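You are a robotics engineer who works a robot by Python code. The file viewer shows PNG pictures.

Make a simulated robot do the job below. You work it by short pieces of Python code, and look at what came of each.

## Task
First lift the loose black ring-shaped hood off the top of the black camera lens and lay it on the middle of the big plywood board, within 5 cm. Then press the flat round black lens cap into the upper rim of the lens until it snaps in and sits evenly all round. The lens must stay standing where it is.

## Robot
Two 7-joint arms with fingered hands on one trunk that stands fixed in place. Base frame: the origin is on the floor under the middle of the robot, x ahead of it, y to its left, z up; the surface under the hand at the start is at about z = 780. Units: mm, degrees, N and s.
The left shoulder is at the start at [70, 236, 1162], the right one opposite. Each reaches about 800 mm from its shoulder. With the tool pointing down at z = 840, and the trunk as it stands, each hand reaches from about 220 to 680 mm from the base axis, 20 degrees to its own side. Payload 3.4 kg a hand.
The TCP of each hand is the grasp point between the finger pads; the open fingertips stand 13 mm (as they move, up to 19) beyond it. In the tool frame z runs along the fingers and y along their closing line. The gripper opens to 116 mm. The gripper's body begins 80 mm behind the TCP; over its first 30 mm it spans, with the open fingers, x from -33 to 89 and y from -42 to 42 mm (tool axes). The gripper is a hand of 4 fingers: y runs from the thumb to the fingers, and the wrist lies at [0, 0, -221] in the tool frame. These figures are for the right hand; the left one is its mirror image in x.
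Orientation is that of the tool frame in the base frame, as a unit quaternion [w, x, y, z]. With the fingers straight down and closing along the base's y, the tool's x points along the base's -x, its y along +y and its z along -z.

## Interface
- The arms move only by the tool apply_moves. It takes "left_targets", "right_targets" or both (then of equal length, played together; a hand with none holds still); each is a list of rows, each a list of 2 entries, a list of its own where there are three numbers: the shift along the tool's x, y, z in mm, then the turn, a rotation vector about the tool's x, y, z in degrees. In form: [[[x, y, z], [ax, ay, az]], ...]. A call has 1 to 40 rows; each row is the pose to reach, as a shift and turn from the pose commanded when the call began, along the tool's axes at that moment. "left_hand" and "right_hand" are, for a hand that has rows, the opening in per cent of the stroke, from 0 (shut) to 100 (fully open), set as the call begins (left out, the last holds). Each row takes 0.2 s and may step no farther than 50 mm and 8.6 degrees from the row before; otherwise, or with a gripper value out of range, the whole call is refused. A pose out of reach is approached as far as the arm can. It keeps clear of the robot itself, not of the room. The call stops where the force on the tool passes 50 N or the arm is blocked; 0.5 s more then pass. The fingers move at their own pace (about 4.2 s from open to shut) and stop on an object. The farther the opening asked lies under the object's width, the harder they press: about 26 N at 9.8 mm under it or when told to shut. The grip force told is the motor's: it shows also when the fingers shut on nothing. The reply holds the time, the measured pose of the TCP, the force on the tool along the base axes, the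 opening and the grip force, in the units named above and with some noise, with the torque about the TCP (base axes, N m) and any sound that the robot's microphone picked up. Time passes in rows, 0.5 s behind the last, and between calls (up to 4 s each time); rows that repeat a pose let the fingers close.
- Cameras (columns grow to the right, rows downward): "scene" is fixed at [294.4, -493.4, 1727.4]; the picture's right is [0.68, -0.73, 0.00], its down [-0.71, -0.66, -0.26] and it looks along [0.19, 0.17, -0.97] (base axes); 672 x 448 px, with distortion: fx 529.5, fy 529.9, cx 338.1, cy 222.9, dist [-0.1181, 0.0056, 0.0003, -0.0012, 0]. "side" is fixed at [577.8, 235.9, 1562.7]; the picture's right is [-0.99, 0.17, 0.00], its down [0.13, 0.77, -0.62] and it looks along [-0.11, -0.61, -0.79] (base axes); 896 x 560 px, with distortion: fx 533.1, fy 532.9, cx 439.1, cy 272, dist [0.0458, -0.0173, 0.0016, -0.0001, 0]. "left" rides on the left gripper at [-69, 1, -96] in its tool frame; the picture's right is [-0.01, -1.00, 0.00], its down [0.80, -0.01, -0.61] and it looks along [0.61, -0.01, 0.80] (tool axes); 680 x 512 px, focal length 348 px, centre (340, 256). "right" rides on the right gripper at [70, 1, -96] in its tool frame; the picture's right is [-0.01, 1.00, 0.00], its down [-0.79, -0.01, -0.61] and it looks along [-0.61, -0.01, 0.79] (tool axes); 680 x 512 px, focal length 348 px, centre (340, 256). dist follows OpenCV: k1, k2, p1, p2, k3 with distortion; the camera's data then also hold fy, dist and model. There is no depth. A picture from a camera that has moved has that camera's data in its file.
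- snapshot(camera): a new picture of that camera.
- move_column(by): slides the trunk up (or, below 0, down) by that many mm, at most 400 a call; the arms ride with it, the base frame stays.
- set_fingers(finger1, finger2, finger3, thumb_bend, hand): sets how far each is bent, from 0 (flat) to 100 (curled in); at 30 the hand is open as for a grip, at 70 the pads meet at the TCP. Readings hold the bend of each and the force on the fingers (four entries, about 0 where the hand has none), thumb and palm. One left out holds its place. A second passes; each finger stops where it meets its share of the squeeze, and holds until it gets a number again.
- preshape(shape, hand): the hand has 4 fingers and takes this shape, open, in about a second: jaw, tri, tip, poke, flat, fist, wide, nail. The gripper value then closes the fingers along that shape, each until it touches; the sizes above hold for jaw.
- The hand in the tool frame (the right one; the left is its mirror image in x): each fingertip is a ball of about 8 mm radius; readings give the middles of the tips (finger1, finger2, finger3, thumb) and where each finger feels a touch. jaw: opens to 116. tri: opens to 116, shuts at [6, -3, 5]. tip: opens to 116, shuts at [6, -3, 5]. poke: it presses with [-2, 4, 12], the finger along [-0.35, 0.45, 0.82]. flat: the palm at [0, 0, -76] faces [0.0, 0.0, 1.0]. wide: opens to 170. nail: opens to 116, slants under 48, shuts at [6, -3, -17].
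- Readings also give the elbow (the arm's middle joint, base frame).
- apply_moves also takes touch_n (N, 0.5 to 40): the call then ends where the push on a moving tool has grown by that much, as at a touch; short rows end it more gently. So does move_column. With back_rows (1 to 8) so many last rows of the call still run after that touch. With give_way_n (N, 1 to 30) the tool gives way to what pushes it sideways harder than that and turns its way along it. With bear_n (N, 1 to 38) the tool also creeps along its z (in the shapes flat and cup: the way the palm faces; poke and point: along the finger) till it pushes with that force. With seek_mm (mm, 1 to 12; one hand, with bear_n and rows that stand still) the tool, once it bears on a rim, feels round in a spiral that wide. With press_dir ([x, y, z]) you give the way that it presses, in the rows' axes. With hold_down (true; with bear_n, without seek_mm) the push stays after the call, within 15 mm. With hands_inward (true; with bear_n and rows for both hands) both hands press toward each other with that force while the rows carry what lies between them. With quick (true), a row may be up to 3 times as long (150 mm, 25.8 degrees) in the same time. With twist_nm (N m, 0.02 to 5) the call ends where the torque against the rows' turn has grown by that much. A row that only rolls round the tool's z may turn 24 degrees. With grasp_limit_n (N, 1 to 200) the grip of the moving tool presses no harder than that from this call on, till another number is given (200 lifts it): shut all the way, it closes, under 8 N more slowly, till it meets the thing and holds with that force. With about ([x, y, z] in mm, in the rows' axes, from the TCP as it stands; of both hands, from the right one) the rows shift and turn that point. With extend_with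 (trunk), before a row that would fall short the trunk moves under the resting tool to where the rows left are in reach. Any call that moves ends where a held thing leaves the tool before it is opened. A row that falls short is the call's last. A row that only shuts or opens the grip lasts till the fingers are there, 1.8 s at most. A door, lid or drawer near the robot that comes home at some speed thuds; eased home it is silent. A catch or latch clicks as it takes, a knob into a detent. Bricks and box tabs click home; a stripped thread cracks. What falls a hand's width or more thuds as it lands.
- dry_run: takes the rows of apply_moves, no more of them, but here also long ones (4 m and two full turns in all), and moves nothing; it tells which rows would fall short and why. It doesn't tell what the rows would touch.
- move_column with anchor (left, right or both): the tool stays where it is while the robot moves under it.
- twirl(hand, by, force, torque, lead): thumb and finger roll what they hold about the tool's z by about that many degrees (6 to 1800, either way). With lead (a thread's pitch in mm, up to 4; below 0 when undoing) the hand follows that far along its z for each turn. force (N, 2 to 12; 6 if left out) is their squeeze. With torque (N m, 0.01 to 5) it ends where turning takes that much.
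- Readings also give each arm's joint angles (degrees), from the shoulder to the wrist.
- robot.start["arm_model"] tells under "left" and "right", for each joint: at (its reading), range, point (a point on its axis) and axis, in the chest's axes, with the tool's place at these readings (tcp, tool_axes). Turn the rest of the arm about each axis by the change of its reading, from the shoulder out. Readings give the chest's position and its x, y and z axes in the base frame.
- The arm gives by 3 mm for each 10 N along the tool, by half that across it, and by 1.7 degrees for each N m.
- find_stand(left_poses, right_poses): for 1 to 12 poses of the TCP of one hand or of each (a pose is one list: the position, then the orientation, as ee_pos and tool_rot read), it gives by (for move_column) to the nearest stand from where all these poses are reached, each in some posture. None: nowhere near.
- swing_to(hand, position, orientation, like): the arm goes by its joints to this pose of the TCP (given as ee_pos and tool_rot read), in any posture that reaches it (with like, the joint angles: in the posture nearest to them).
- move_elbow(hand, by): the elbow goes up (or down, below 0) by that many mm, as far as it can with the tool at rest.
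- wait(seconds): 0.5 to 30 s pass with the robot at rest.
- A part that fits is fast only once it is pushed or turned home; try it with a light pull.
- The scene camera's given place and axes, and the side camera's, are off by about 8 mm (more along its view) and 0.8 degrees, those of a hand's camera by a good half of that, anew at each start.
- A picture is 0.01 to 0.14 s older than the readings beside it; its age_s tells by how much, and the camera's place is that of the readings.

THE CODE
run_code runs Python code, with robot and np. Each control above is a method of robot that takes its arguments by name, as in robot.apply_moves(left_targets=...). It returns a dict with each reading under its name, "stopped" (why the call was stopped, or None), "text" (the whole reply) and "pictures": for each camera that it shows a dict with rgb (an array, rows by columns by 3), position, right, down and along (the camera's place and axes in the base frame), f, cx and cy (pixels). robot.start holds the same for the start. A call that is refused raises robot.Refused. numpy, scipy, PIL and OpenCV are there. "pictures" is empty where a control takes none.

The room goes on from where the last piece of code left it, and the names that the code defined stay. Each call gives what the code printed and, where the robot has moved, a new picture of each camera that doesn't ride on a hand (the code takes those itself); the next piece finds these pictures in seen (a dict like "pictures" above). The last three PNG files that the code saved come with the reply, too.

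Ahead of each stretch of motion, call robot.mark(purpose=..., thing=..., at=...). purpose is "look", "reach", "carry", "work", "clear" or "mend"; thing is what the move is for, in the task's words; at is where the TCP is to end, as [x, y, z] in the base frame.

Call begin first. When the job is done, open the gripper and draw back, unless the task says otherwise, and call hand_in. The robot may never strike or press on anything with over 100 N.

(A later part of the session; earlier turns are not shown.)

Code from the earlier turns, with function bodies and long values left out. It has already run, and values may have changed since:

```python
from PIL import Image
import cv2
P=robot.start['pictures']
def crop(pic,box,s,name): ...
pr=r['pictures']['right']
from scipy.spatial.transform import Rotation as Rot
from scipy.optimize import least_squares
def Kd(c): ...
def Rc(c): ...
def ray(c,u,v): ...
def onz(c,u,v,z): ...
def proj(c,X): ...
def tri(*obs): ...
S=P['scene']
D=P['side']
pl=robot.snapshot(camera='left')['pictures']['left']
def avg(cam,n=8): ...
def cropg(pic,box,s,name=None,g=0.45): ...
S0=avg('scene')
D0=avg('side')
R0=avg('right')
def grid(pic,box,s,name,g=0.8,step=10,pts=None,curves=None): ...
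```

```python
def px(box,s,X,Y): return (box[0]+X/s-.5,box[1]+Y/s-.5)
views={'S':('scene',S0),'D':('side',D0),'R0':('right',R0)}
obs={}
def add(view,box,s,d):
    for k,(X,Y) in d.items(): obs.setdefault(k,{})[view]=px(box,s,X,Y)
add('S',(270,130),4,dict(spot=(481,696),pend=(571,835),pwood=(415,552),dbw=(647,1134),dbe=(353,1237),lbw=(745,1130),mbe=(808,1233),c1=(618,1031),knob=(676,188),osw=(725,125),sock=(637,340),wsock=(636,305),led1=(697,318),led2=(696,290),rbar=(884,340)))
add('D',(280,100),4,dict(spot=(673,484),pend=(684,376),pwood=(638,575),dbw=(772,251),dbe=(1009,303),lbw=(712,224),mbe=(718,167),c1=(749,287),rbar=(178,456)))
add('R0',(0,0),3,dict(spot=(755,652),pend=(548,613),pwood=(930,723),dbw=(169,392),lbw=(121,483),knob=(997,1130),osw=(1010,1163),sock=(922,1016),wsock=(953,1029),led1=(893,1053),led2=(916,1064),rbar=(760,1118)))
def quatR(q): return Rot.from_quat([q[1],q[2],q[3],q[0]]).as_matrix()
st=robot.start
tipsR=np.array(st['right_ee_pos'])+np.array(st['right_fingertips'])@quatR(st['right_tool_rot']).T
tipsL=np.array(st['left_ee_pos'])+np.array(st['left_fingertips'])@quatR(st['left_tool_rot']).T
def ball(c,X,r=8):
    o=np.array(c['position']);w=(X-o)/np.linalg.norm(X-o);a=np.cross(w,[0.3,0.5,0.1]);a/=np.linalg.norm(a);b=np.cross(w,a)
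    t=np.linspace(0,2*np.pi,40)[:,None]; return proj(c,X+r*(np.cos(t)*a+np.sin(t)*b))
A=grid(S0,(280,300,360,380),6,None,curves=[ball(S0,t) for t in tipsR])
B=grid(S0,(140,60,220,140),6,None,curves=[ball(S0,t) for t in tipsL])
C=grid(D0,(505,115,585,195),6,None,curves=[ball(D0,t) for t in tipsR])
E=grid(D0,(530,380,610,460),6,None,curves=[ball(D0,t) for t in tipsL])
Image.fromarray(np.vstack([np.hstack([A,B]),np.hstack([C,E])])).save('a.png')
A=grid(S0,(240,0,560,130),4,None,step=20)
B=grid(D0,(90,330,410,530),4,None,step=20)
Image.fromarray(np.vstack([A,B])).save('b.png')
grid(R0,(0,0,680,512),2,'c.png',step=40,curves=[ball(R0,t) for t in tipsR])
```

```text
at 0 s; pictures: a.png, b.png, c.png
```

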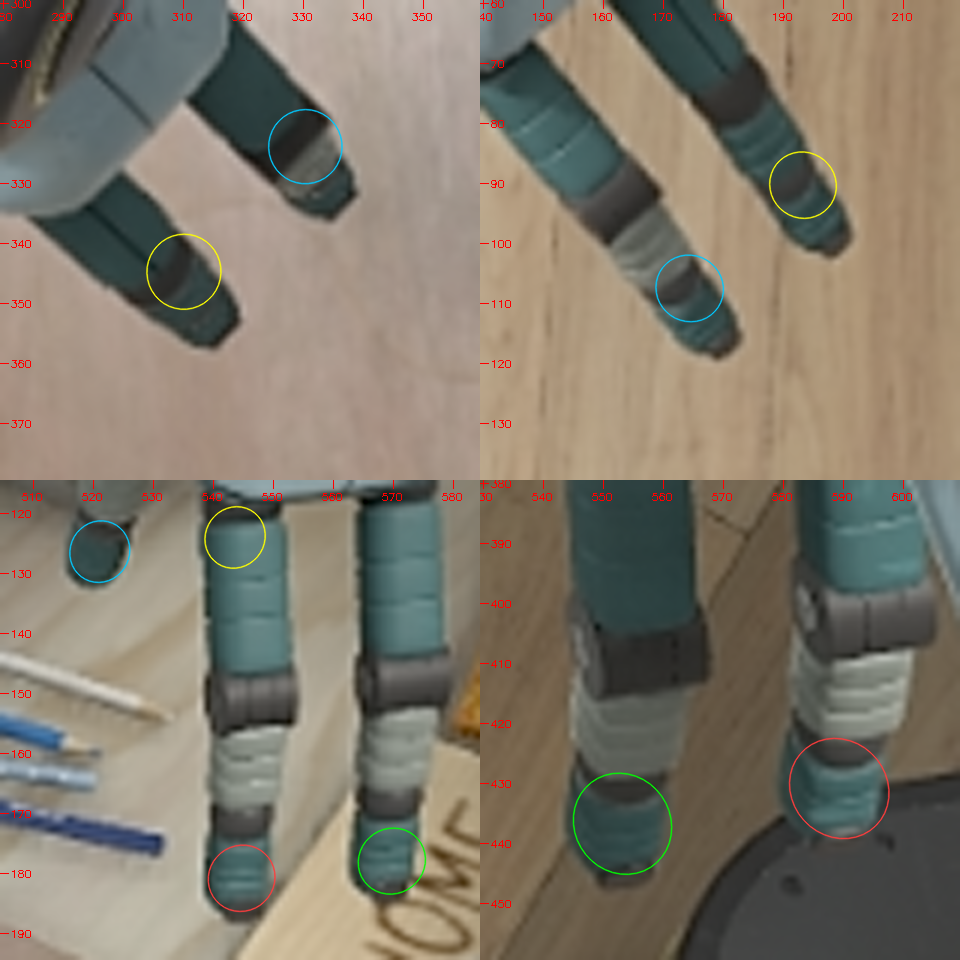

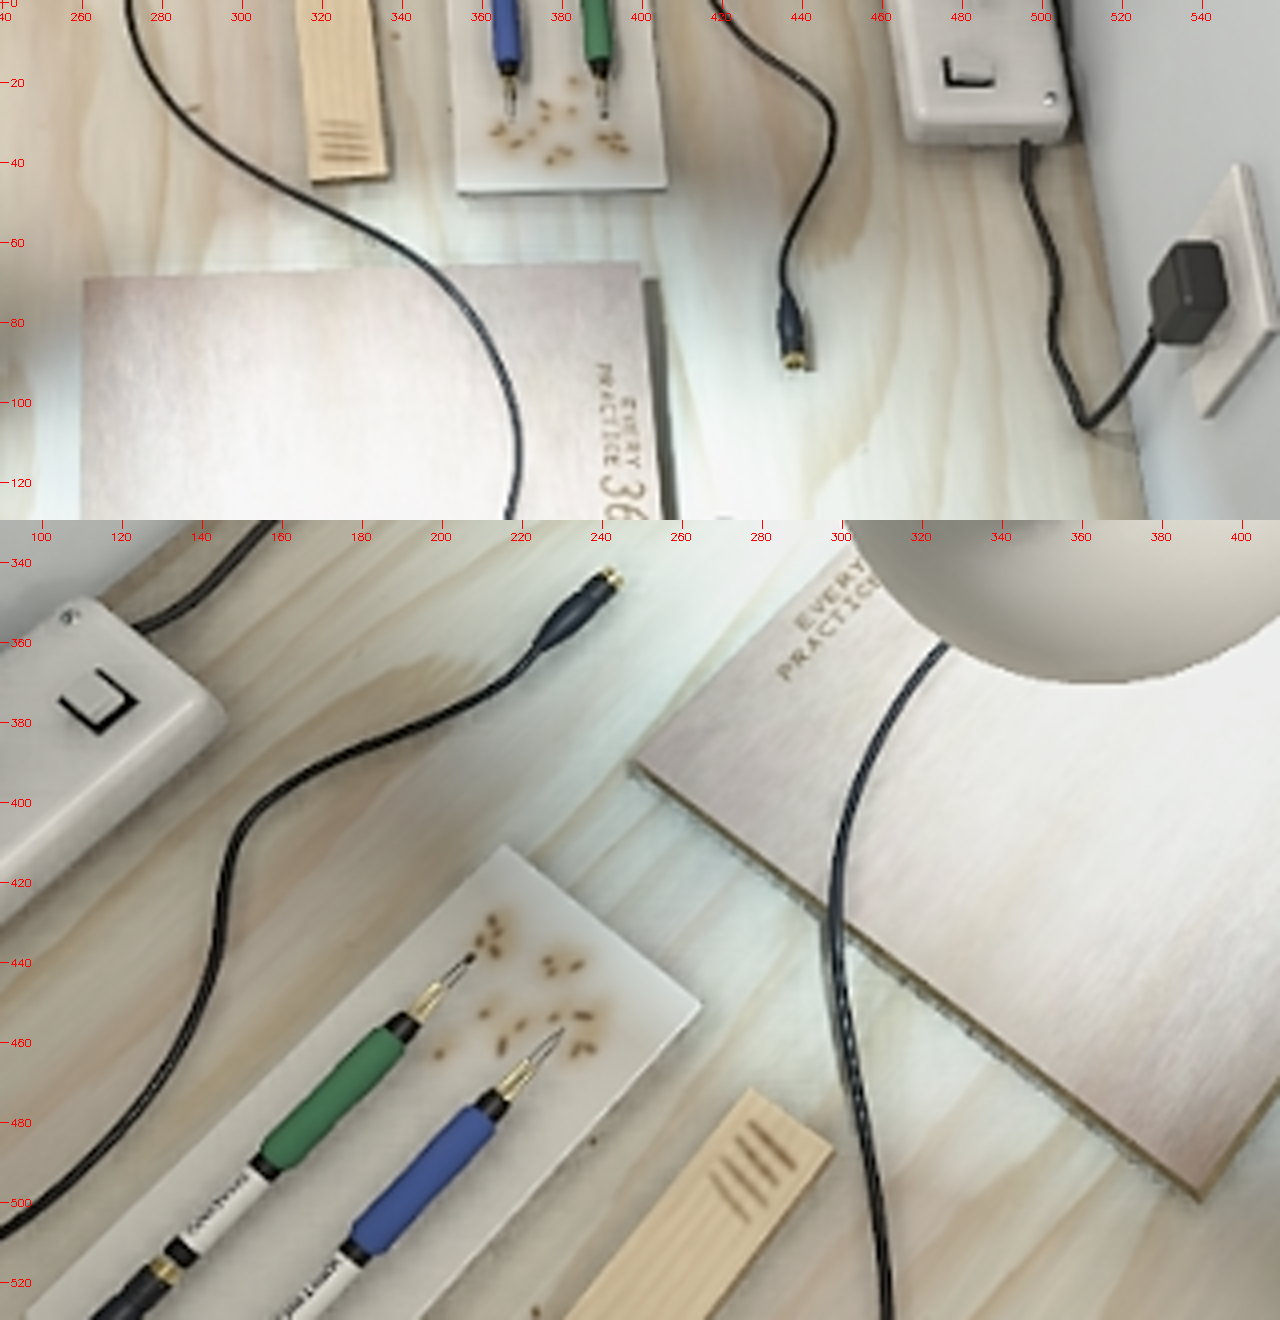

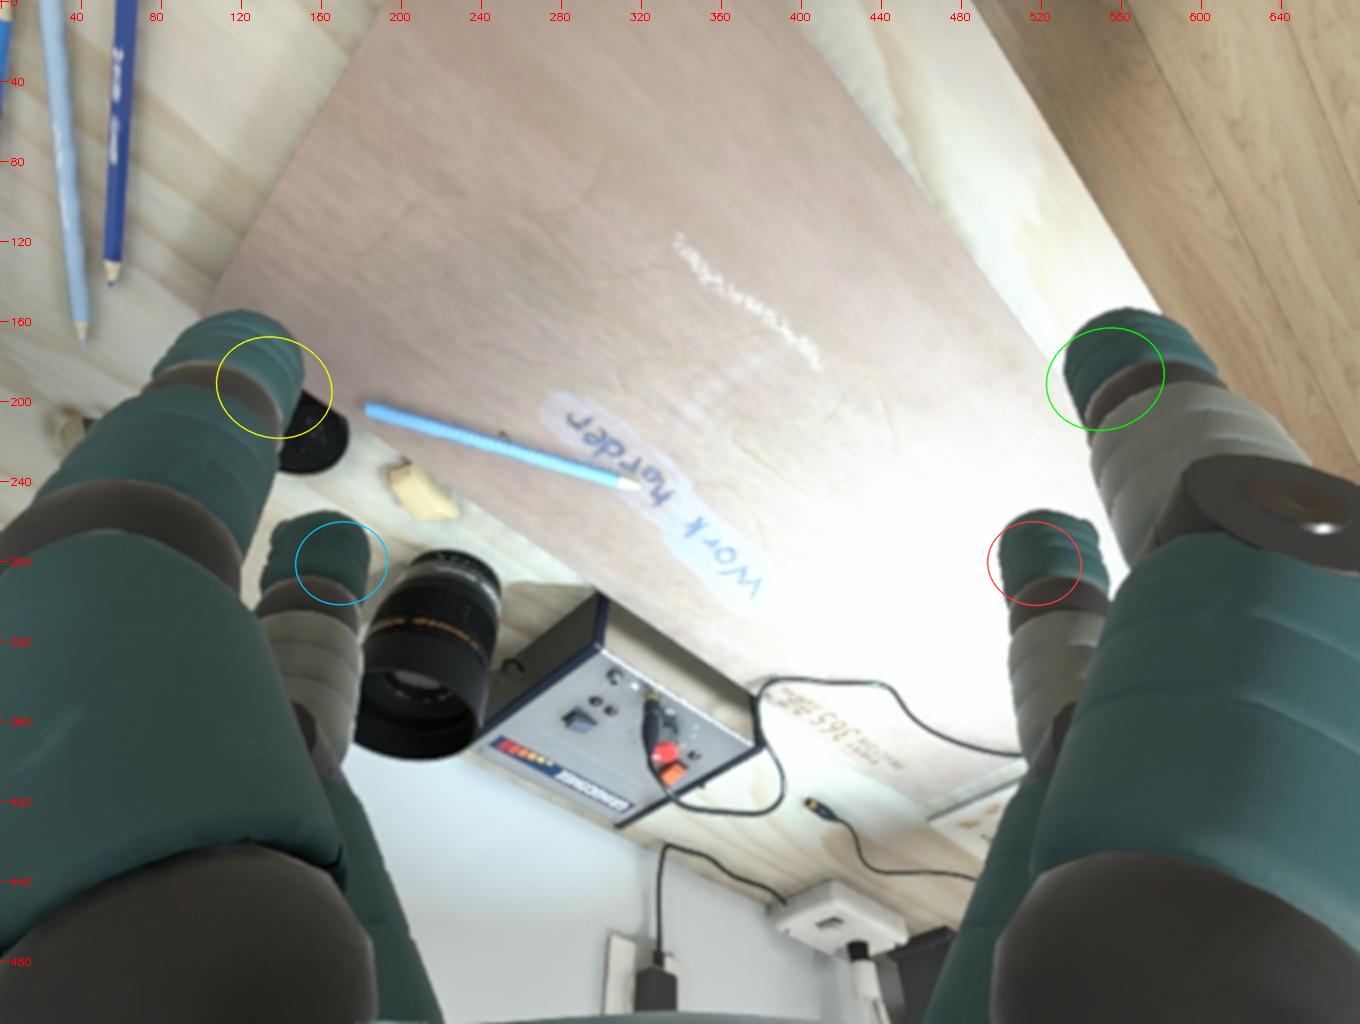

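```python
add('S',(240,0),4,dict(c2=(640,262),c3=(84,279),plug=(794,359),screw=(1049,98),t1=(666,187),t2=(459,190),gtip=(605,115),dot=(396,36)))
add('D',(90,330),4,dict(c2=(636,759-520),c3=(1200,1188-520),plug=(611,577-520),screw=(69,616-520),t1=(505,845-520),t2=(701,1005-520),gtip=(470,958-520),dot=(593,1140-520)))
add('R0',(0,0),2,dict(plug=(811,803),t1=(928,821)))
known=[] # (view,X,uv,sigma)
known+=[('S',tipsR[2],px((280,300),6,325,187),1),('S',tipsR[3],px((280,300),6,207,314),1),('S',tipsL[2],px((140,60),6,229,327),1),('S',tipsL[3],px((140,60),6,341,226),1)]
known+=[('D',tipsR[0],px((505,115),6,388,388),1),('D',tipsR[1],px((505,115),6,239,408),1),('D',tipsR[2],px((505,115),6,96,76),1),('D',tipsL[0],px((530,380),6,137,358),1.5),('D',tipsL[1],px((530,380),6,354,320),1.5)]
known+=[('R0',tipsR[0],px((0,0),2,1123,357),6),('R0',tipsR[1],px((0,0),2,1047,551),6),('R0',tipsR[2],px((0,0),2,322,552),6),('R0',tipsR[3],px((0,0),2,243,358),6)]
corr={'scene':np.zeros(6),'side':np.zeros(6),'right':np.zeros(6)}
def fix(c,p):
    R=Rc(c); R2=Rot.from_rotvec(np.radians(p[3:])).as_matrix()@R
    d=dict(c); d['position']=np.array(c['position'])+R.T@p[:3]; d['right'],d['down'],d['along']=R2; return d
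def V(n): return fix(views[n][1],corr[views[n][0]])
same=[('c1','c2'),('c1','c3'),('c1','spot'),('t1','t2'),('dbw','dbe'),('dbw','lbw')]
zprior={}
def BA(show=True):
    global pts
    names=[k for k in obs if len(obs[k])>1]
    X0=[tri(*[(V(v),*uv) for v,uv in obs[k].items()])[0] for k in names]
    cams=list(corr)
    def res(p,det=False):
        cs={n:fix(c,p[6*cams.index(t):6*cams.index(t)+6]) for n,(t,c) in views.items()}
        X=dict(zip(names,p[18:].reshape(-1,3))); r=[];dd=[]
        for v in cs:
            ks=[k for k in names if v in obs[k]]
            if not ks: continue
            e=proj(cs[v],[X[k] for k in ks])-np.array([obs[k][v] for k in ks])
            r+=list((e/(0.4 if v in 'SD' else 0.7)).ravel()); dd+=[(v,k,x.round(1)) for k,x in zip(ks,e)]
        for v,Xk,uv,s in known:
            e=proj(cs[v],Xk)[0]-uv; r+=list(e/s); dd.append((v,'known',e.round(1)))
        for a,b in same: r.append((X[a][2]-X[b][2])/0.5)
        for a,(z,s) in zprior.items(): r.append((X[a][2]-z)/s)
        for i,t in enumerate(cams):
            k=0.55 if t=='right' else 1
            r+=list(p[6*i:6*i+6]/(k*np.array([5,5,8,.5,.5,.5])))
        return dd if det else np.array(r)
    p0=np.concatenate([corr[t] for t in cams]+X0)
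    s=least_squares(res,p0,loss='soft_l1',f_scale=2)
    cov=np.linalg.inv(s.jac.T@s.jac); sd=np.sqrt(np.diag(cov))
    for i,t in enumerate(cams): corr[t]=s.x[6*i:6*i+6]; print(t,corr[t].round(2),sd[6*i:6*i+6].round(2))
    pts=dict(zip(names,s.x[18:].reshape(-1,3)))
    if show:
        for i,k in enumerate(names): print(k,pts[k].round(1),sd[18+3*i:21+3*i].round(1))
    print('cost',s.cost,[d for d in res(s.x,True) if np.abs(d[2]).max()>1.0])
BA()
print(onz(V('S'),261.5,393,pts['c1'][2]))
print('hood top',tri((V('S'),473.5,264),(V('D'),376.8,175)))
print('cap',tri((V('S'),442.5,353),(V('D'),437.3,183)))
```

```text
scene [-5.84 -3.57  0.89 -0.42 -0.16 -0.01] [2.94 2.96 2.12 0.21 0.22 0.12]
side [ 0.76 -1.9  -0.05 -0.   -0.03 -0.09] [2.25 2.37 2.55 0.18 0.16 0.15]
right [ 1.14  3.01  4.48 -0.01 -0.16  0.16] [1.05 1.03 1.12 0.18 0.17 0.16]
spot [ 434.6 -482.1  799.4] [1.1 1.2 2. ]
pend [ 415.6 -550.3  805. ] [1.1 1.4 2.2]
pwood [ 461.8 -419.4  807. ] [1.1 1.1 1.9]
dbw [ 345.2 -659.4  785.9] [1.2 2.  2.4]
dbe [ 228.9 -595.3  786. ] [1.3 1.8 2.4]
lbw [ 374.6 -689.8  785.9] [1.3 2.2 2.4]
mbe [ 360.4 -738.8  784.3] [1.4 2.5 3.1]
c1 [ 367.8 -619.6  799.3] [1.2 1.7 2. ]
knob [ 653.  -397.8  851.2] [1.8 1.2 2.5]
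osw [ 696.2 -393.2  840.4] [2.1 1.3 2.7]
sock [ 592.8 -429.1  835.8] [1.7 1.2 2.6]
wsock [ 606.4 -417.6  831.7] [1.8 1.2 2.6]
led1 [ 618.8 -442.6  835.3] [1.8 1.3 2.6]
led2 [ 629.4 -433.7  833.1] [1.8 1.2 2.6]
rbar [ 669.7 -510.3  832.7] [1.6 1.4 2.2]
c2 [ 803.8 -182.4  799.2] [2.1 1.4 2.1]
c3 [607.2  13.5 799.4] [1.4 1.3 2. ]
plug [ 820.2 -272.2  790.7] [2.  1.4 2.4]
screw [1019.4 -276.6  814. ] [2.8 1.8 2.8]
t1 [ 853.2 -160.3  789.4] [2.2 1.5 2.4]
t2 [778.3 -84.4 789.4] [1.9 1.4 2.4]
gtip [ 858.  -112.8  799.8] [2.3 1.5 2.6]
dot [796.7 -23.8 843.1] [2.  1.4 2.4]
cost 16.830847778640145 [('R0', 'known', array([-5.9, -0.5])), ('R0', 'known', array([-5.1, -0.5])), ('R0', 'known', array([ 0.2, -2. ])), ('R0', 'known', array([3.3, 2.1]))]
[ 173.54063272 -424.27120535  799.30347563]
hood top (array([ 561.4, -540.4,  886.5]), [np.float64(0.7), np.float64(0.7)])
cap (array([ 434.3, -607.5,  786.1]), [np.float64(0.5), np.float64(0.5)])
at 0 s; pictures: none, as the robot has not moved
```

```python
obs.pop('dot'); BA()
def circ(c,r,n=72):
    t=np.linspace(0,2*np.pi,n,endpoint=False); return np.c_[c[0]+r*np.cos(t),c[1]+r*np.sin(t),np.full(n,c[2])]
H=tri((V('S'),473.5,264),(V('D'),376.8,175))[0]; Cp=tri((V('S'),442.5,353),(V('D'),437.3,183))[0]; print(H,Cp)
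def over(cs):
    A=grid(S0,(415,230,505,380),6,None,g=.5,curves=[proj(V('S'),circ(*c)) for c in cs])
    B=grid(D0,(345,150,465,230),8,None,g=.5,curves=[proj(V('D'),circ(*c)) for c in cs])
    C=grid(R0,(130,180,270,390),5,None,g=.5,curves=[proj(V('R0'),circ(*c)) for c in cs])
    for n,a in zip('abc',(A,B,C)): Image.fromarray(a).save(n+'.png')
over([(H,41.5),(H-[0,0,32],40),((H[0],H[1],781),32),((Cp[0],Cp[1],789),36),((Cp[0],Cp[1],781),36)])
```

```text
scene [-6.46 -3.68  0.8  -0.41 -0.19  0.02] [2.99 2.96 2.13 0.21 0.22 0.13]
side [ 0.25 -2.49 -0.59  0.05 -0.05 -0.08] [2.28 2.42 2.58 0.18 0.16 0.15]
right [ 1.12  2.98  4.55 -0.02 -0.17  0.15] [1.05 1.03 1.12 0.18 0.17 0.16]
spot [ 434.7 -482.2  799. ] [1.1 1.2 2. ]
pend [ 415.7 -550.4  804.6] [1.1 1.4 2.2]
pwood [ 461.9 -419.4  806.7] [1.2 1.1 1.9]
dbw [ 345.3 -659.6  785.4] [1.2 2.  2.5]
dbe [ 228.9 -595.5  785.5] [1.3 1.8 2.5]
lbw [ 374.7 -690.   785.4] [1.3 2.2 2.5]
mbe [ 360.5 -739.2  783.7] [1.4 2.5 3.2]
c1 [ 367.9 -619.7  798.9] [1.2 1.7 2. ]
knob [ 653.1 -397.7  851. ] [1.8 1.2 2.5]
osw [ 696.4 -393.1  840.1] [2.1 1.3 2.7]
sock [ 593.  -429.1  835.6] [1.7 1.2 2.6]
wsock [ 606.6 -417.5  831.4] [1.8 1.2 2.6]
led1 [ 619.  -442.6  835. ] [1.8 1.3 2.6]
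led2 [ 629.6 -433.6  832.8] [1.8 1.2 2.6]
rbar [ 669.9 -510.3  832.3] [1.6 1.4 2.2]
c2 [ 804.2 -182.3  798.8] [2.1 1.4 2.1]
c3 [607.4  13.7 799. ] [1.5 1.3 2.1]
plug [ 820.5 -272.1  790.4] [2.1 1.4 2.4]
screw [1019.8 -276.4  813.8] [2.8 1.8 2.8]
t1 [ 853.5 -160.1  789.1] [2.2 1.5 2.4]
t2 [778.6 -84.2 789.1] [2.  1.4 2.4]
gtip [ 858.4 -112.6  799.5] [2.3 1.5 2.6]
cost 15.861099774297783 [('R0', 'known', array([-5.8, -0.4])), ('R0', 'known', array([-5.1, -0.4])), ('R0', 'known', array([ 0.1, -1.9])), ('R0', 'known', array([3.2, 2.2]))]
[ 561.6 -540.4  886.2] [ 434.4 -607.6  785.7]
at 0 s; pictures: a.png, b.png, c.png
```

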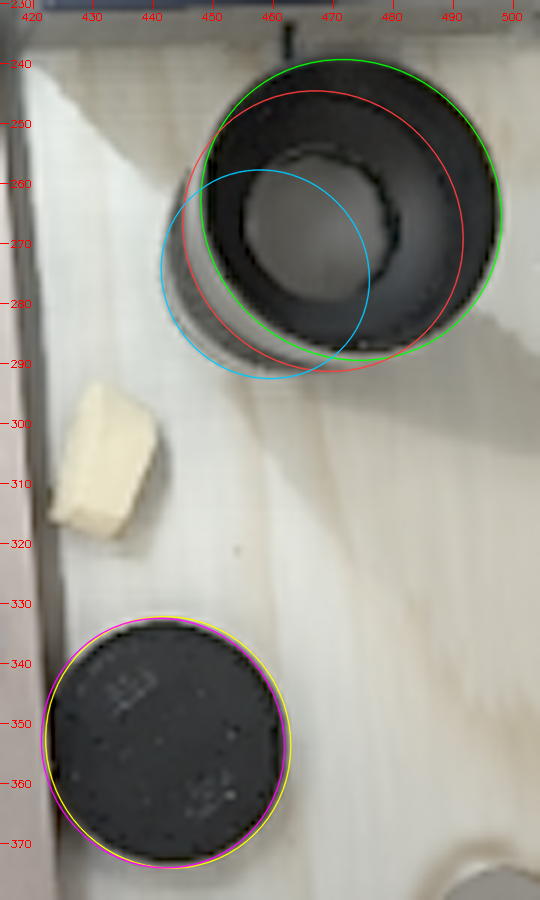

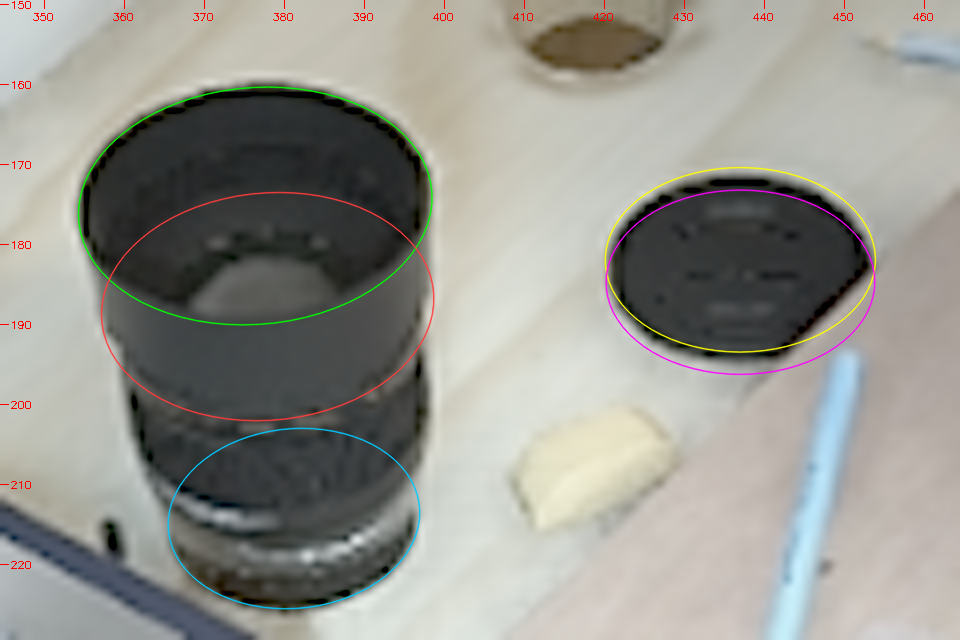

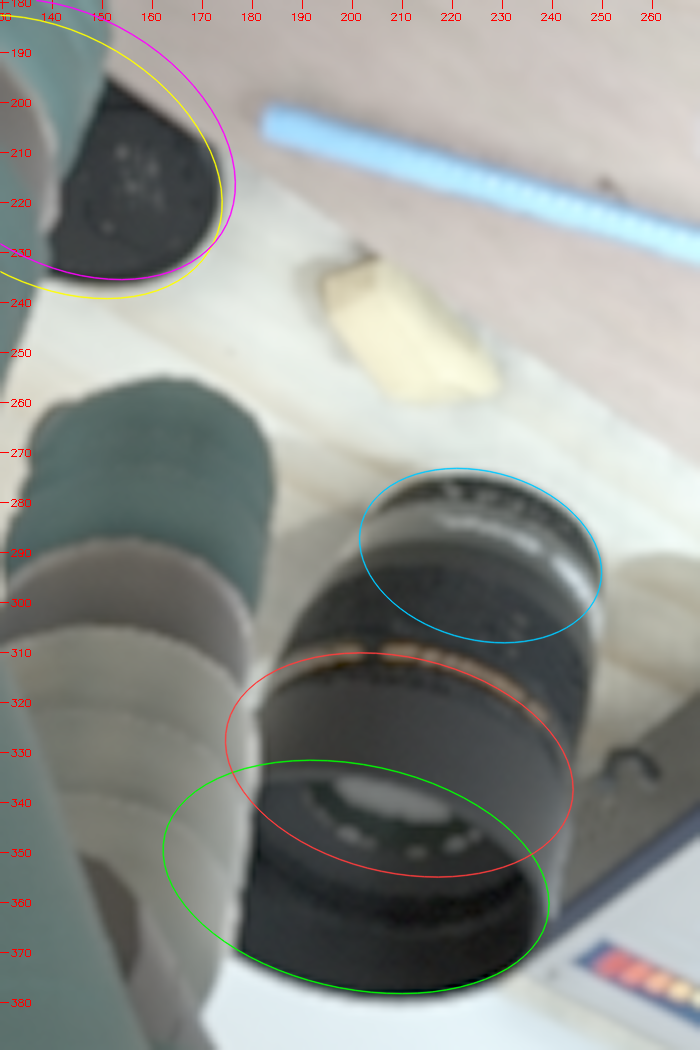

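```python
e=pts['c2']-pts['c1'];e[2]=0;e/=np.linalg.norm(e); n=np.array([e[1],-e[0],0]); print('edge',e,np.degrees(np.arctan2(e[1],e[0])))
c4=onz(V('S'),261.5,393,799); mid=(pts['c1']+pts['c2']+pts['c3']+c4)/4; print('mid',mid,(pts['c1']+pts['c3'])/2)
for uv in[(510,39),(526,129)]: print('wall n',onz(V('S'),*uv,780)@n)
print('lens n,e',H@n,H@e,'cap',Cp@n,Cp@e,'board edge',pts['c1']@n,pts['c1']@e)
wn=onz(V('S'),526,129,780)@n
o,w=ray(V('D'),338,31); X=o+w*(wn-o@n)/(w@n); print('bracket bottom',X,X@e)
for z in (1200,1300,1400,1450):
    for uv in[(539,208),(548,203),(671,200),(578,447)]:
        X=onz(V('S'),*uv,z); print(z,uv,round(X@n),round(X@e),end=' | ')
    print()
def Rtool(yaw,tilt=0):
    # yaw about base z from start orientation; tilt>0 : fingers lean away from camera side (wrist toward tool +x)
    return Rot.from_euler('z',yaw,degrees=True).as_matrix()@np.diag([-1.,1,-1])@Rot.from_euler('y',-tilt,degrees=True).as_matrix()
def Rq(R):
    q=Rot.from_matrix(R).as_quat(); return [float(q[3]),float(q[0]),float(q[1]),float(q[2])]
print(Rtool(-45,10))
cmdP=np.array(st['right_ee_pos']);cmdR=quatR(st['right_tool_rot'])
def row(p,R,P0=None,R0_=None):
    P0=cmdP if P0 is None else P0; R0_=cmdR if R0_ is None else R0_
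    return [[float(x) for x in R0_.T@(np.array(p)-P0)],[float(x) for x in np.degrees(Rot.from_matrix(R0_.T@R).as_rotvec())]]
for tilt in (0,3,6,10):
    R=Rtool(-45,tilt)
    r=robot.dry_run(right_targets=[row([H[0],H[1],940],R),row([H[0],H[1],875],R)]); print(tilt,r['text'])
    r=robot.find_stand(right_poses=[[float(H[0]),float(H[1]),z]+Rq(R) for z in (920,870)]); print(r['text'])
```

```text
edge [0.70617732 0.70803502 0.        ] 45.07526359126193
mid [ 488.231605   -303.17244048  798.94678957] [ 487.62355552 -303.01391734  798.97209185]
wall n 942.9345365317425
wall n 945.3146026223782
lens n,e 779.2506922630074 13.967054364602102 cap 736.6437528921743 -123.43865409560044 board edge 698.1168043633994 -178.99848781079618
bracket bottom [ 594.94706997 -742.12414674 1061.65616307] -105.31176239621867
1200 (539, 208) 772 15 | 1200 (548, 203) 782 20 | 1200 (671, 200) 927 19 | 1200 (578, 447) 782 -227 | 
1300 (539, 208) 730 -14 | 1300 (548, 203) 738 -10 | 1300 (671, 200) 856 -11 | 1300 (578, 447) 738 -210 | 
1400 (539, 208) 688 -43 | 1400 (548, 203) 695 -40 | 1400 (671, 200) 784 -40 | 1400 (578, 447) 694 -193 | 
1450 (539, 208) 667 -57 | 1450 (548, 203) 673 -55 | 1450 (671, 200) 749 -55 | 1450 (578, 447) 673 -185 | 
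[[-0.69636424  0.70710678  0.1227878 ]
 [ 0.69636424  0.70710678 -0.1227878 ]
 [-0.17364818  0.         -0.98480775]]
0 every row is in reach
right fingertips at the last pose, as now bent (base frame): [[593.0, -480.0, 871.0], [620.0, -507.0, 871.0], [527.0, -600.0, 871.0], [500.0, -573.0, 871.0]]
by: None
3 every row is in reach
right fingertips at the last pose, as now bent (base frame): [[593.0, -480.0, 870.0], [620.0, -507.0, 872.0], [527.0, -600.0, 872.0], [500.0, -573.0, 870.0]]
by: None
6 every row is in reach
right fingertips at the last pose, as now bent (base frame): [[594.0, -480.0, 869.0], [620.0, -507.0, 873.0], [527.0, -600.0, 873.0], [500.0, -574.0, 869.0]]
by: None
10 every row is in reach
right fingertips at the last pose, as now bent (base frame): [[594.0, -481.0, 868.0], [621.0, -507.0, 875.0], [527.0, -600.0, 875.0], [501.0, -574.0, 868.0]]
by: 0.0
at 0 s; pictures: scene, side
```

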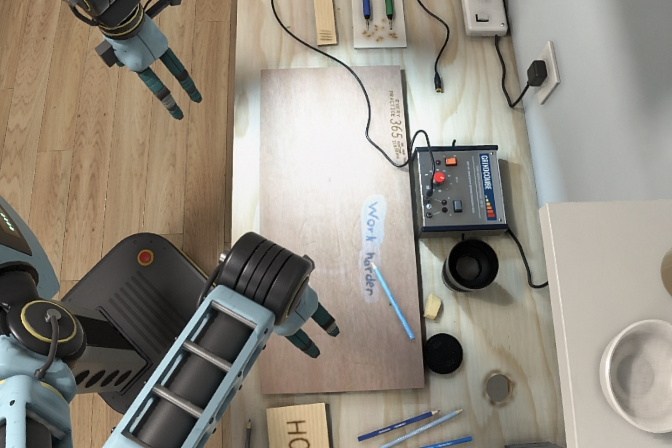

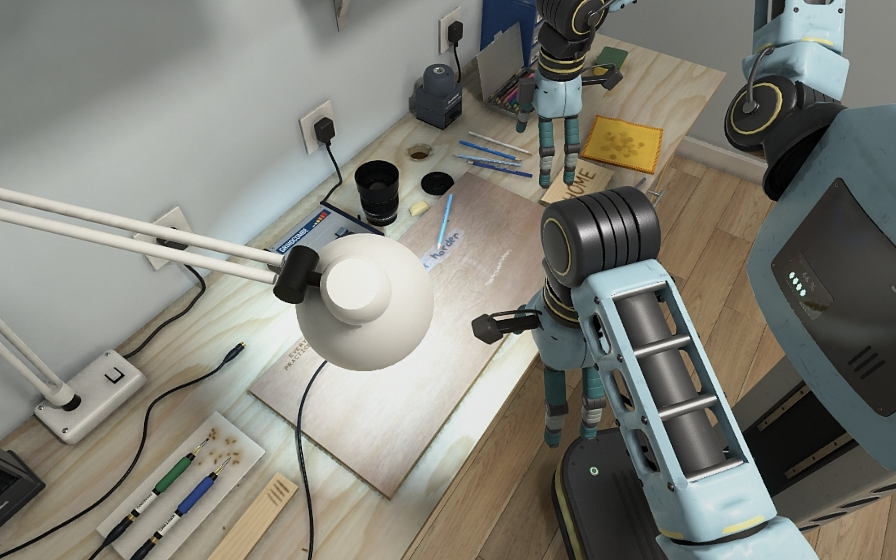

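```python
for z in (1150,1175,1200,1225,1250,1300):
    X=onz(V('S'),539,208,z); print(z,X.round(),round(X@n),round(X@e),proj(V('D'),X).round(), proj(V('R0'),X).round())
grid(S0,(500,100,672,448),3,'a.png',g=1.5,step=20)
grid(D0,(150,0,660,150),3,'b.png',g=1,step=20)
grid(D0,(300,0,400,60),10,'c.png',g=1,step=10)
```

```text
1150 [ 582. -539. 1150.] 793 29 [[346.  41.]] [[ 60. 787.]]
1175 [ 569. -537. 1175.] 782 22 [[352.  25.]] [[ 17. 888.]]
1200 [ 557. -534. 1200.] 772 15 [[359.   7.]] [[ -44. 1032.]]
1225 [ 544. -532. 1225.] 761 8 [[366. -12.]] [[-136. 1250.]]
1250 [ 532. -530. 1250.] 751 0 [[374. -31.]] [[-292. 1622.]]
1300 [ 507. -525. 1300.] 730 -14 [[390. -74.]] [[-1702.  4968.]]
at 0 s; pictures: a.png, b.png, c.png
```

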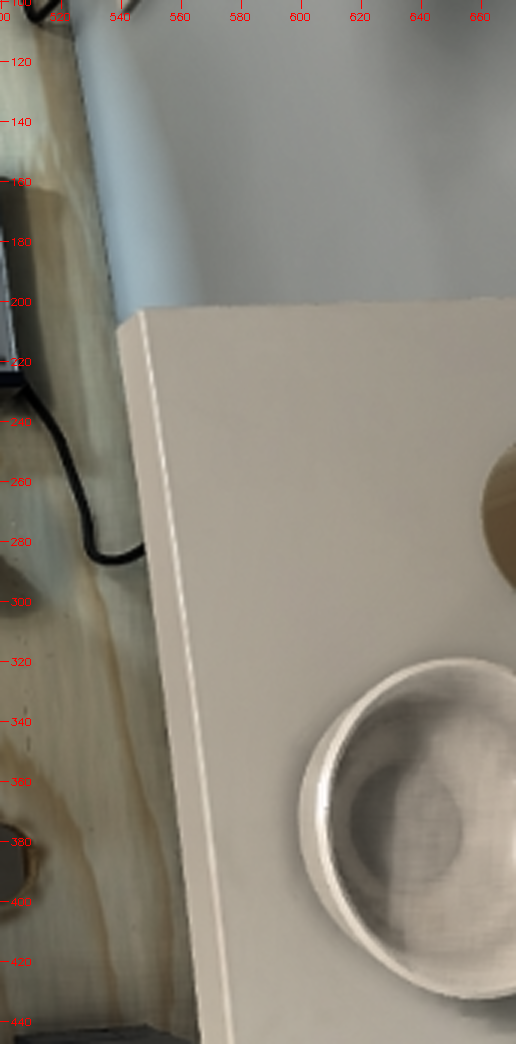

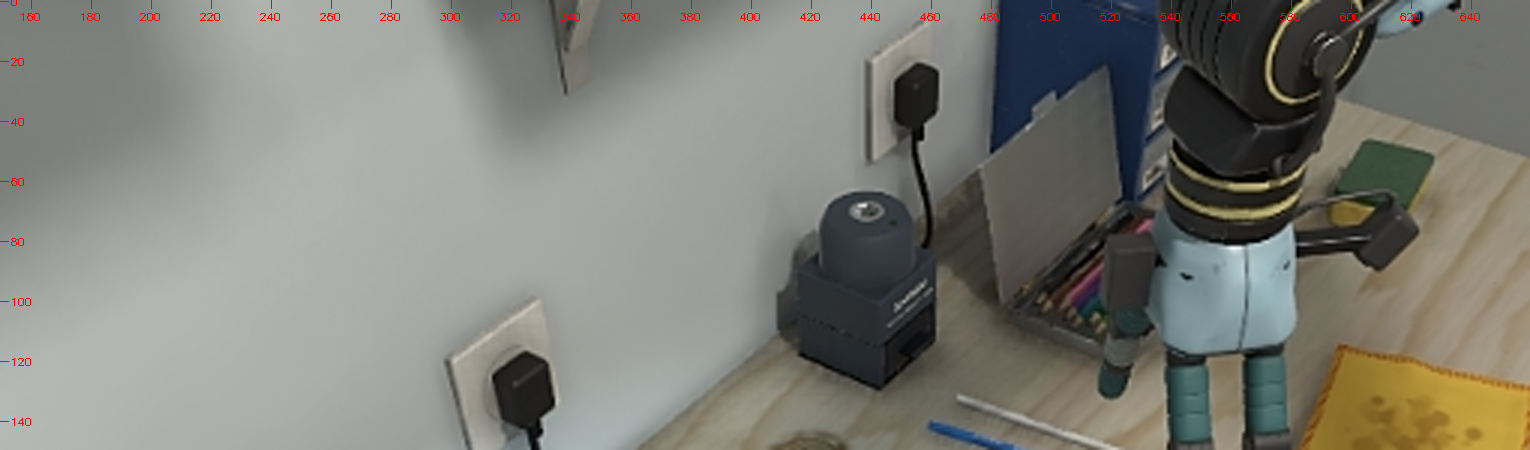

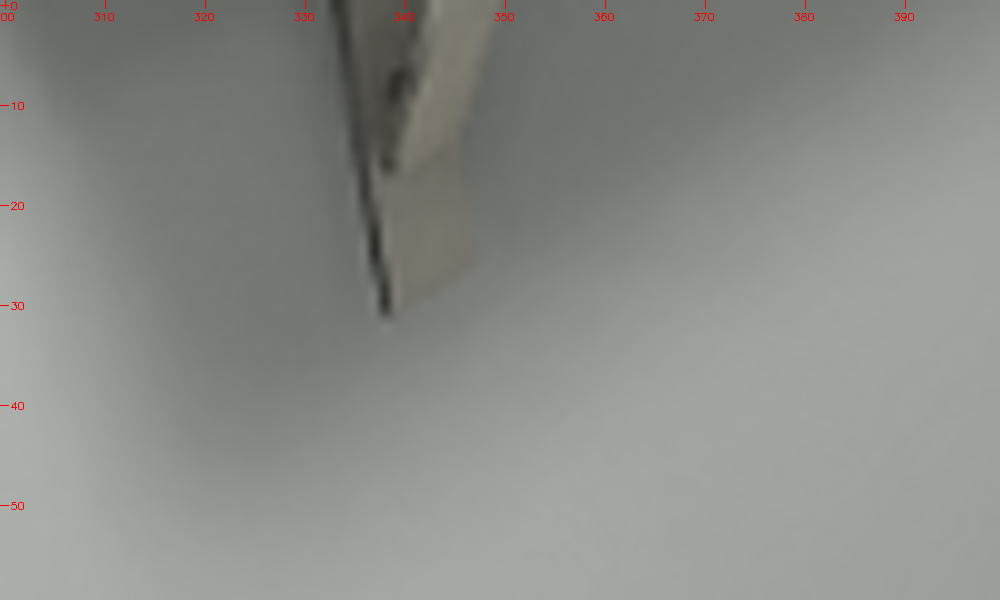

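```python
M=st['arm_model']['right']; chest=np.array(st['chest position']); CA=np.array(st['chest axes'])
def fk(q):
    p=np.array(M['point']+[M['tcp']],float); ax=np.array(M['axis'],float); T=np.array(M['tool_axes'],float).T
    for i in range(7):
        R=Rot.from_rotvec(ax[i]/np.linalg.norm(ax[i])*np.radians(q[i]-M['at'][i])).as_matrix()
        p[i+1:]=(p[i+1:]-p[i])@R.T+p[i]; ax[i+1:]=ax[i+1:]@R.T; T=R@T
    return p@CA+chest,CA.T@T
for a in (2,5,10,15,20,25,30,40,50):
    q=list(M['at']);q[3]=a;p,_=fk(q);print(a,np.linalg.norm(p[5]-p[1]).round(1))
sh=p[1];print(sh)
for z in (870,880,920):
  for t in (0,3,6,10):
    w=np.array([H[0],H[1],z])-221.4*Rtool(-45,t)[:,2];print(z,t,np.linalg.norm(w-sh).round(1))
for d in (0,4,8,12):
    p_=np.array([H[0],H[1],865])+d*np.array([.85,-.52,0])
    print(d,robot.dry_run(right_targets=[row(p_+[0,0,40],Rtool(-45)),row(p_,Rtool(-45))])['text'])
```

```text
2 577.9
5 578.9
10 579.8
15 579.5
20 578.2
25 575.8
30 572.2
40 561.9
50 547.3
[  69.54792 -236.98711 1162.05962]
870 0 582.4
870 3 571.2
870 6 560.2
870 10 545.8
880 0 581.3
880 3 570.1
880 6 559.0
880 10 544.5
920 0 578.4
920 3 567.2
920 6 556.0
920 10 541.3
0 every row is in reach
right fingertips at the last pose, as now bent (base frame): [[593.0, -480.0, 861.0], [620.0, -507.0, 861.0], [527.0, -600.0, 861.0], [500.0, -573.0, 861.0]]
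4 right hand would fall short: row 2 (row 2: the arm is stretched; short by 40.0 mm and 0.0 degrees; the last pose is in reach with the trunk moved by -50.0 mm; with extend_with the robot looks for a place from which the rows are in reach)
right fingertips at the last pose, as now bent (base frame): [[597.0, -482.0, 861.0], [624.0, -509.0, 861.0], [530.0, -602.0, 861.0], [503.0, -575.0, 861.0]]
8 right hand would fall short: row 1, 2 (row 1: the arm is stretched; short by 6.0 mm and 1.0 degrees; no clear posture reaches the last pose from here; it does with the tool turned by [-11.0, -11.0, 0.0] degrees about the base axes; with extend_with the robot looks for a place from which the rows are in reach)
right fingertips at the last pose, as now bent (base frame): [[600.0, -484.0, 861.0], [627.0, -511.0, 861.0], [534.0, -604.0, 861.0], [507.0, -577.0, 861.0]]
12 right hand would fall short: row 1, 2 (row 1: the arm is stretched; short by 11.0 mm and 1.0 degrees; no clear posture reaches the last pose from here; it does with the tool turned by [-11.0, -11.0, 0.0] degrees about the base axes; with extend_with the robot looks for a place from which the rows are in reach)
right fingertips at the last pose, as now bent (base frame): [[603.0, -486.0, 861.0], [630.0, -513.0, 862.0], [537.0, -606.0, 862.0], [510.0, -579.0, 861.0]]
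at 0 s; pictures: scene, side
```

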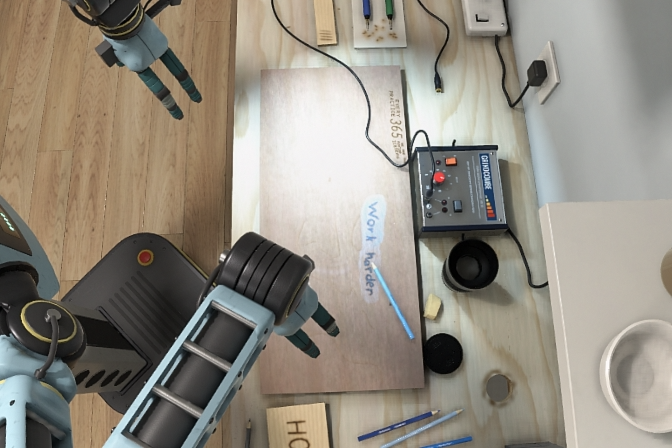

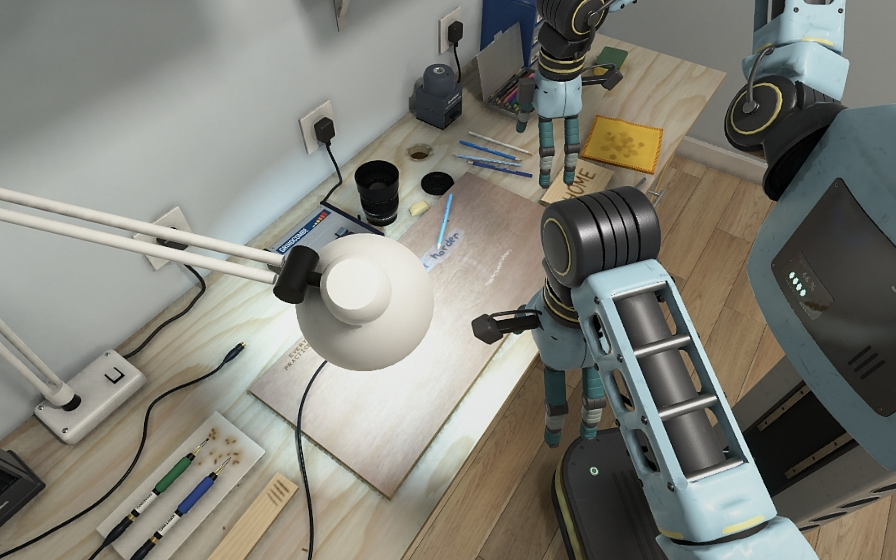

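```python
from scipy.interpolate import CubicSpline,PchipInterpolator
from scipy.spatial.transform import Slerp
last=st
def bez(ctrl,t):
    c=np.array(ctrl,float)
    c=np.repeat(c[None],len(t),0)
    while c.shape[1]>1: c=c[:,:-1]*(1-t)[:,None,None]+c[:,1:]*t[:,None,None]
    return c[:,0]
def plan(ctrl,R1,vmax=40,amax=7,ease=True,nmin=2,rot=(0,1)):
    # bezier from the commanded pose through control points; eased speed
    t=np.linspace(0,1,400);c=bez([cmdP]+list(ctrl),t);s=np.r_[0,np.cumsum(np.linalg.norm(np.diff(c,axis=0),axis=1))]
    ang=np.degrees(np.linalg.norm(Rot.from_matrix(cmdR.T@R1).as_rotvec()))
    k=1.3 if ease else 1
    N=max(nmin,int(np.ceil(k*max(s[-1]/vmax,ang/amax/(rot[1]-rot[0])))))
    u=np.arange(1,N+1)/N
    if ease: u=0.4*u+0.6*(3*u**2-2*u**3)
    sl=Slerp([0,1],Rot.from_matrix([cmdR,R1]))
    return [(np.array([np.interp(x*s[-1],s,c[:,i]) for i in range(3)]) if s[-1]>1e-6 else c[-1],sl(float(np.clip((x-rot[0])/(rot[1]-rot[0]),0,1))).as_matrix()) for x in u]
def show(r):
    print('stopped:',r['stopped'],'t',r.get('time'))
    for k in r:
        if k.startswith('right') or k not in st: 
            if k!='pictures': print(' ',k,r[k])
    print('  chest',r.get('chest position'))
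def go(poses,**kw):
    global cmdP,cmdR,last
    r=robot.apply_moves(right_targets=[row(p,R) for p,R in poses],**kw); last=r
    if r['stopped'] or 'bear_n' in kw: cmdP=np.array(r['right_ee_pos']);cmdR=poses[-1][1]
    else: cmdP,cmdR=np.array(poses[-1][0]),poses[-1][1]
    show(r); print('  cmd',cmdP.round(1),'err',(np.array(r['right_ee_pos'])-cmdP).round(1),np.degrees(Rot.from_matrix(cmdR.T@quatR(r['right_tool_rot'])).as_rotvec()).round(2))
    return r
def dry(poses): print(robot.dry_run(right_targets=[row(p,R) for p,R in poses])['text'])
Rh=Rtool(-45,7)
pre=np.array([H[0],H[1],915])-40*n
ps=plan([pre-120*n+[0,0,30],pre],Rh); print(len(ps)); dry(ps)
robot.mark(purpose='reach',thing='black ring-shaped hood',at=[float(H[0]),float(H[1]),880.])
r=go(ps)
R1=avg('right');views['R1']=('right',R1);st1=r
grid(R1,(0,0,680,512),2,'a.png',g=.6,step=40,curves=[proj(V('R1'),circ(*c)) for c in [(H,41),(H-[0,0,28],39),((H[0],H[1],781),31),((Cp[0],Cp[1],787),34.5)]],pts=proj(V('R1'),[pts[k] for k in ('spot','pend','pwood','knob','osw','sock','wsock','led1','led2','rbar','c1')]))
```

```text
10
every row is in reach
right fingertips at the last pose, as now bent (base frame): [[565.0, -452.0, 909.0], [592.0, -479.0, 914.0], [499.0, -572.0, 914.0], [472.0, -545.0, 909.0]]
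stopped: None t 3.6
  right_ee_pos [533.0, -513.6, 915.1]
  right_tool_rot [0.058, 0.381, 0.922, -0.023]
  right_contact_force [-0.6, -0.5, -0.1]
  right_ft_torque [0.0, -0.06, 0.0]
  right_finger_gap 115.9
  right_finger_force 0.0
  right_shape jaw
  right_bend [30.0, 30.0, 30.0, 30.0]
  right_finger forces [0.0, 0.0, 0.0, 0.1, 0.0, 0.1]
  right_fingertips [[19.3, 66.2, 5.3], [-19.0, 66.3, 4.7], [-18.6, -66.5, 5.6], [18.9, -65.7, 5.4]]
  right_joint angles [-51.5, 132.7, 13.0, 68.5, -49.5, 56.8, 129.2]
  right_elbow [237.5, -431.6, 1258.3]
  right joints allow a turn about the tool's z of [50.0, -300.0]
  chest [3.7, -1.8, 1161.7]
  cmd [ 533.3 -512.2  915. ] err [-0.3 -1.4  0.1] [-0.11 -0.16 -0.09]
right noise 3.1292527439535243
at 4 s; pictures: scene, side, a.png
```

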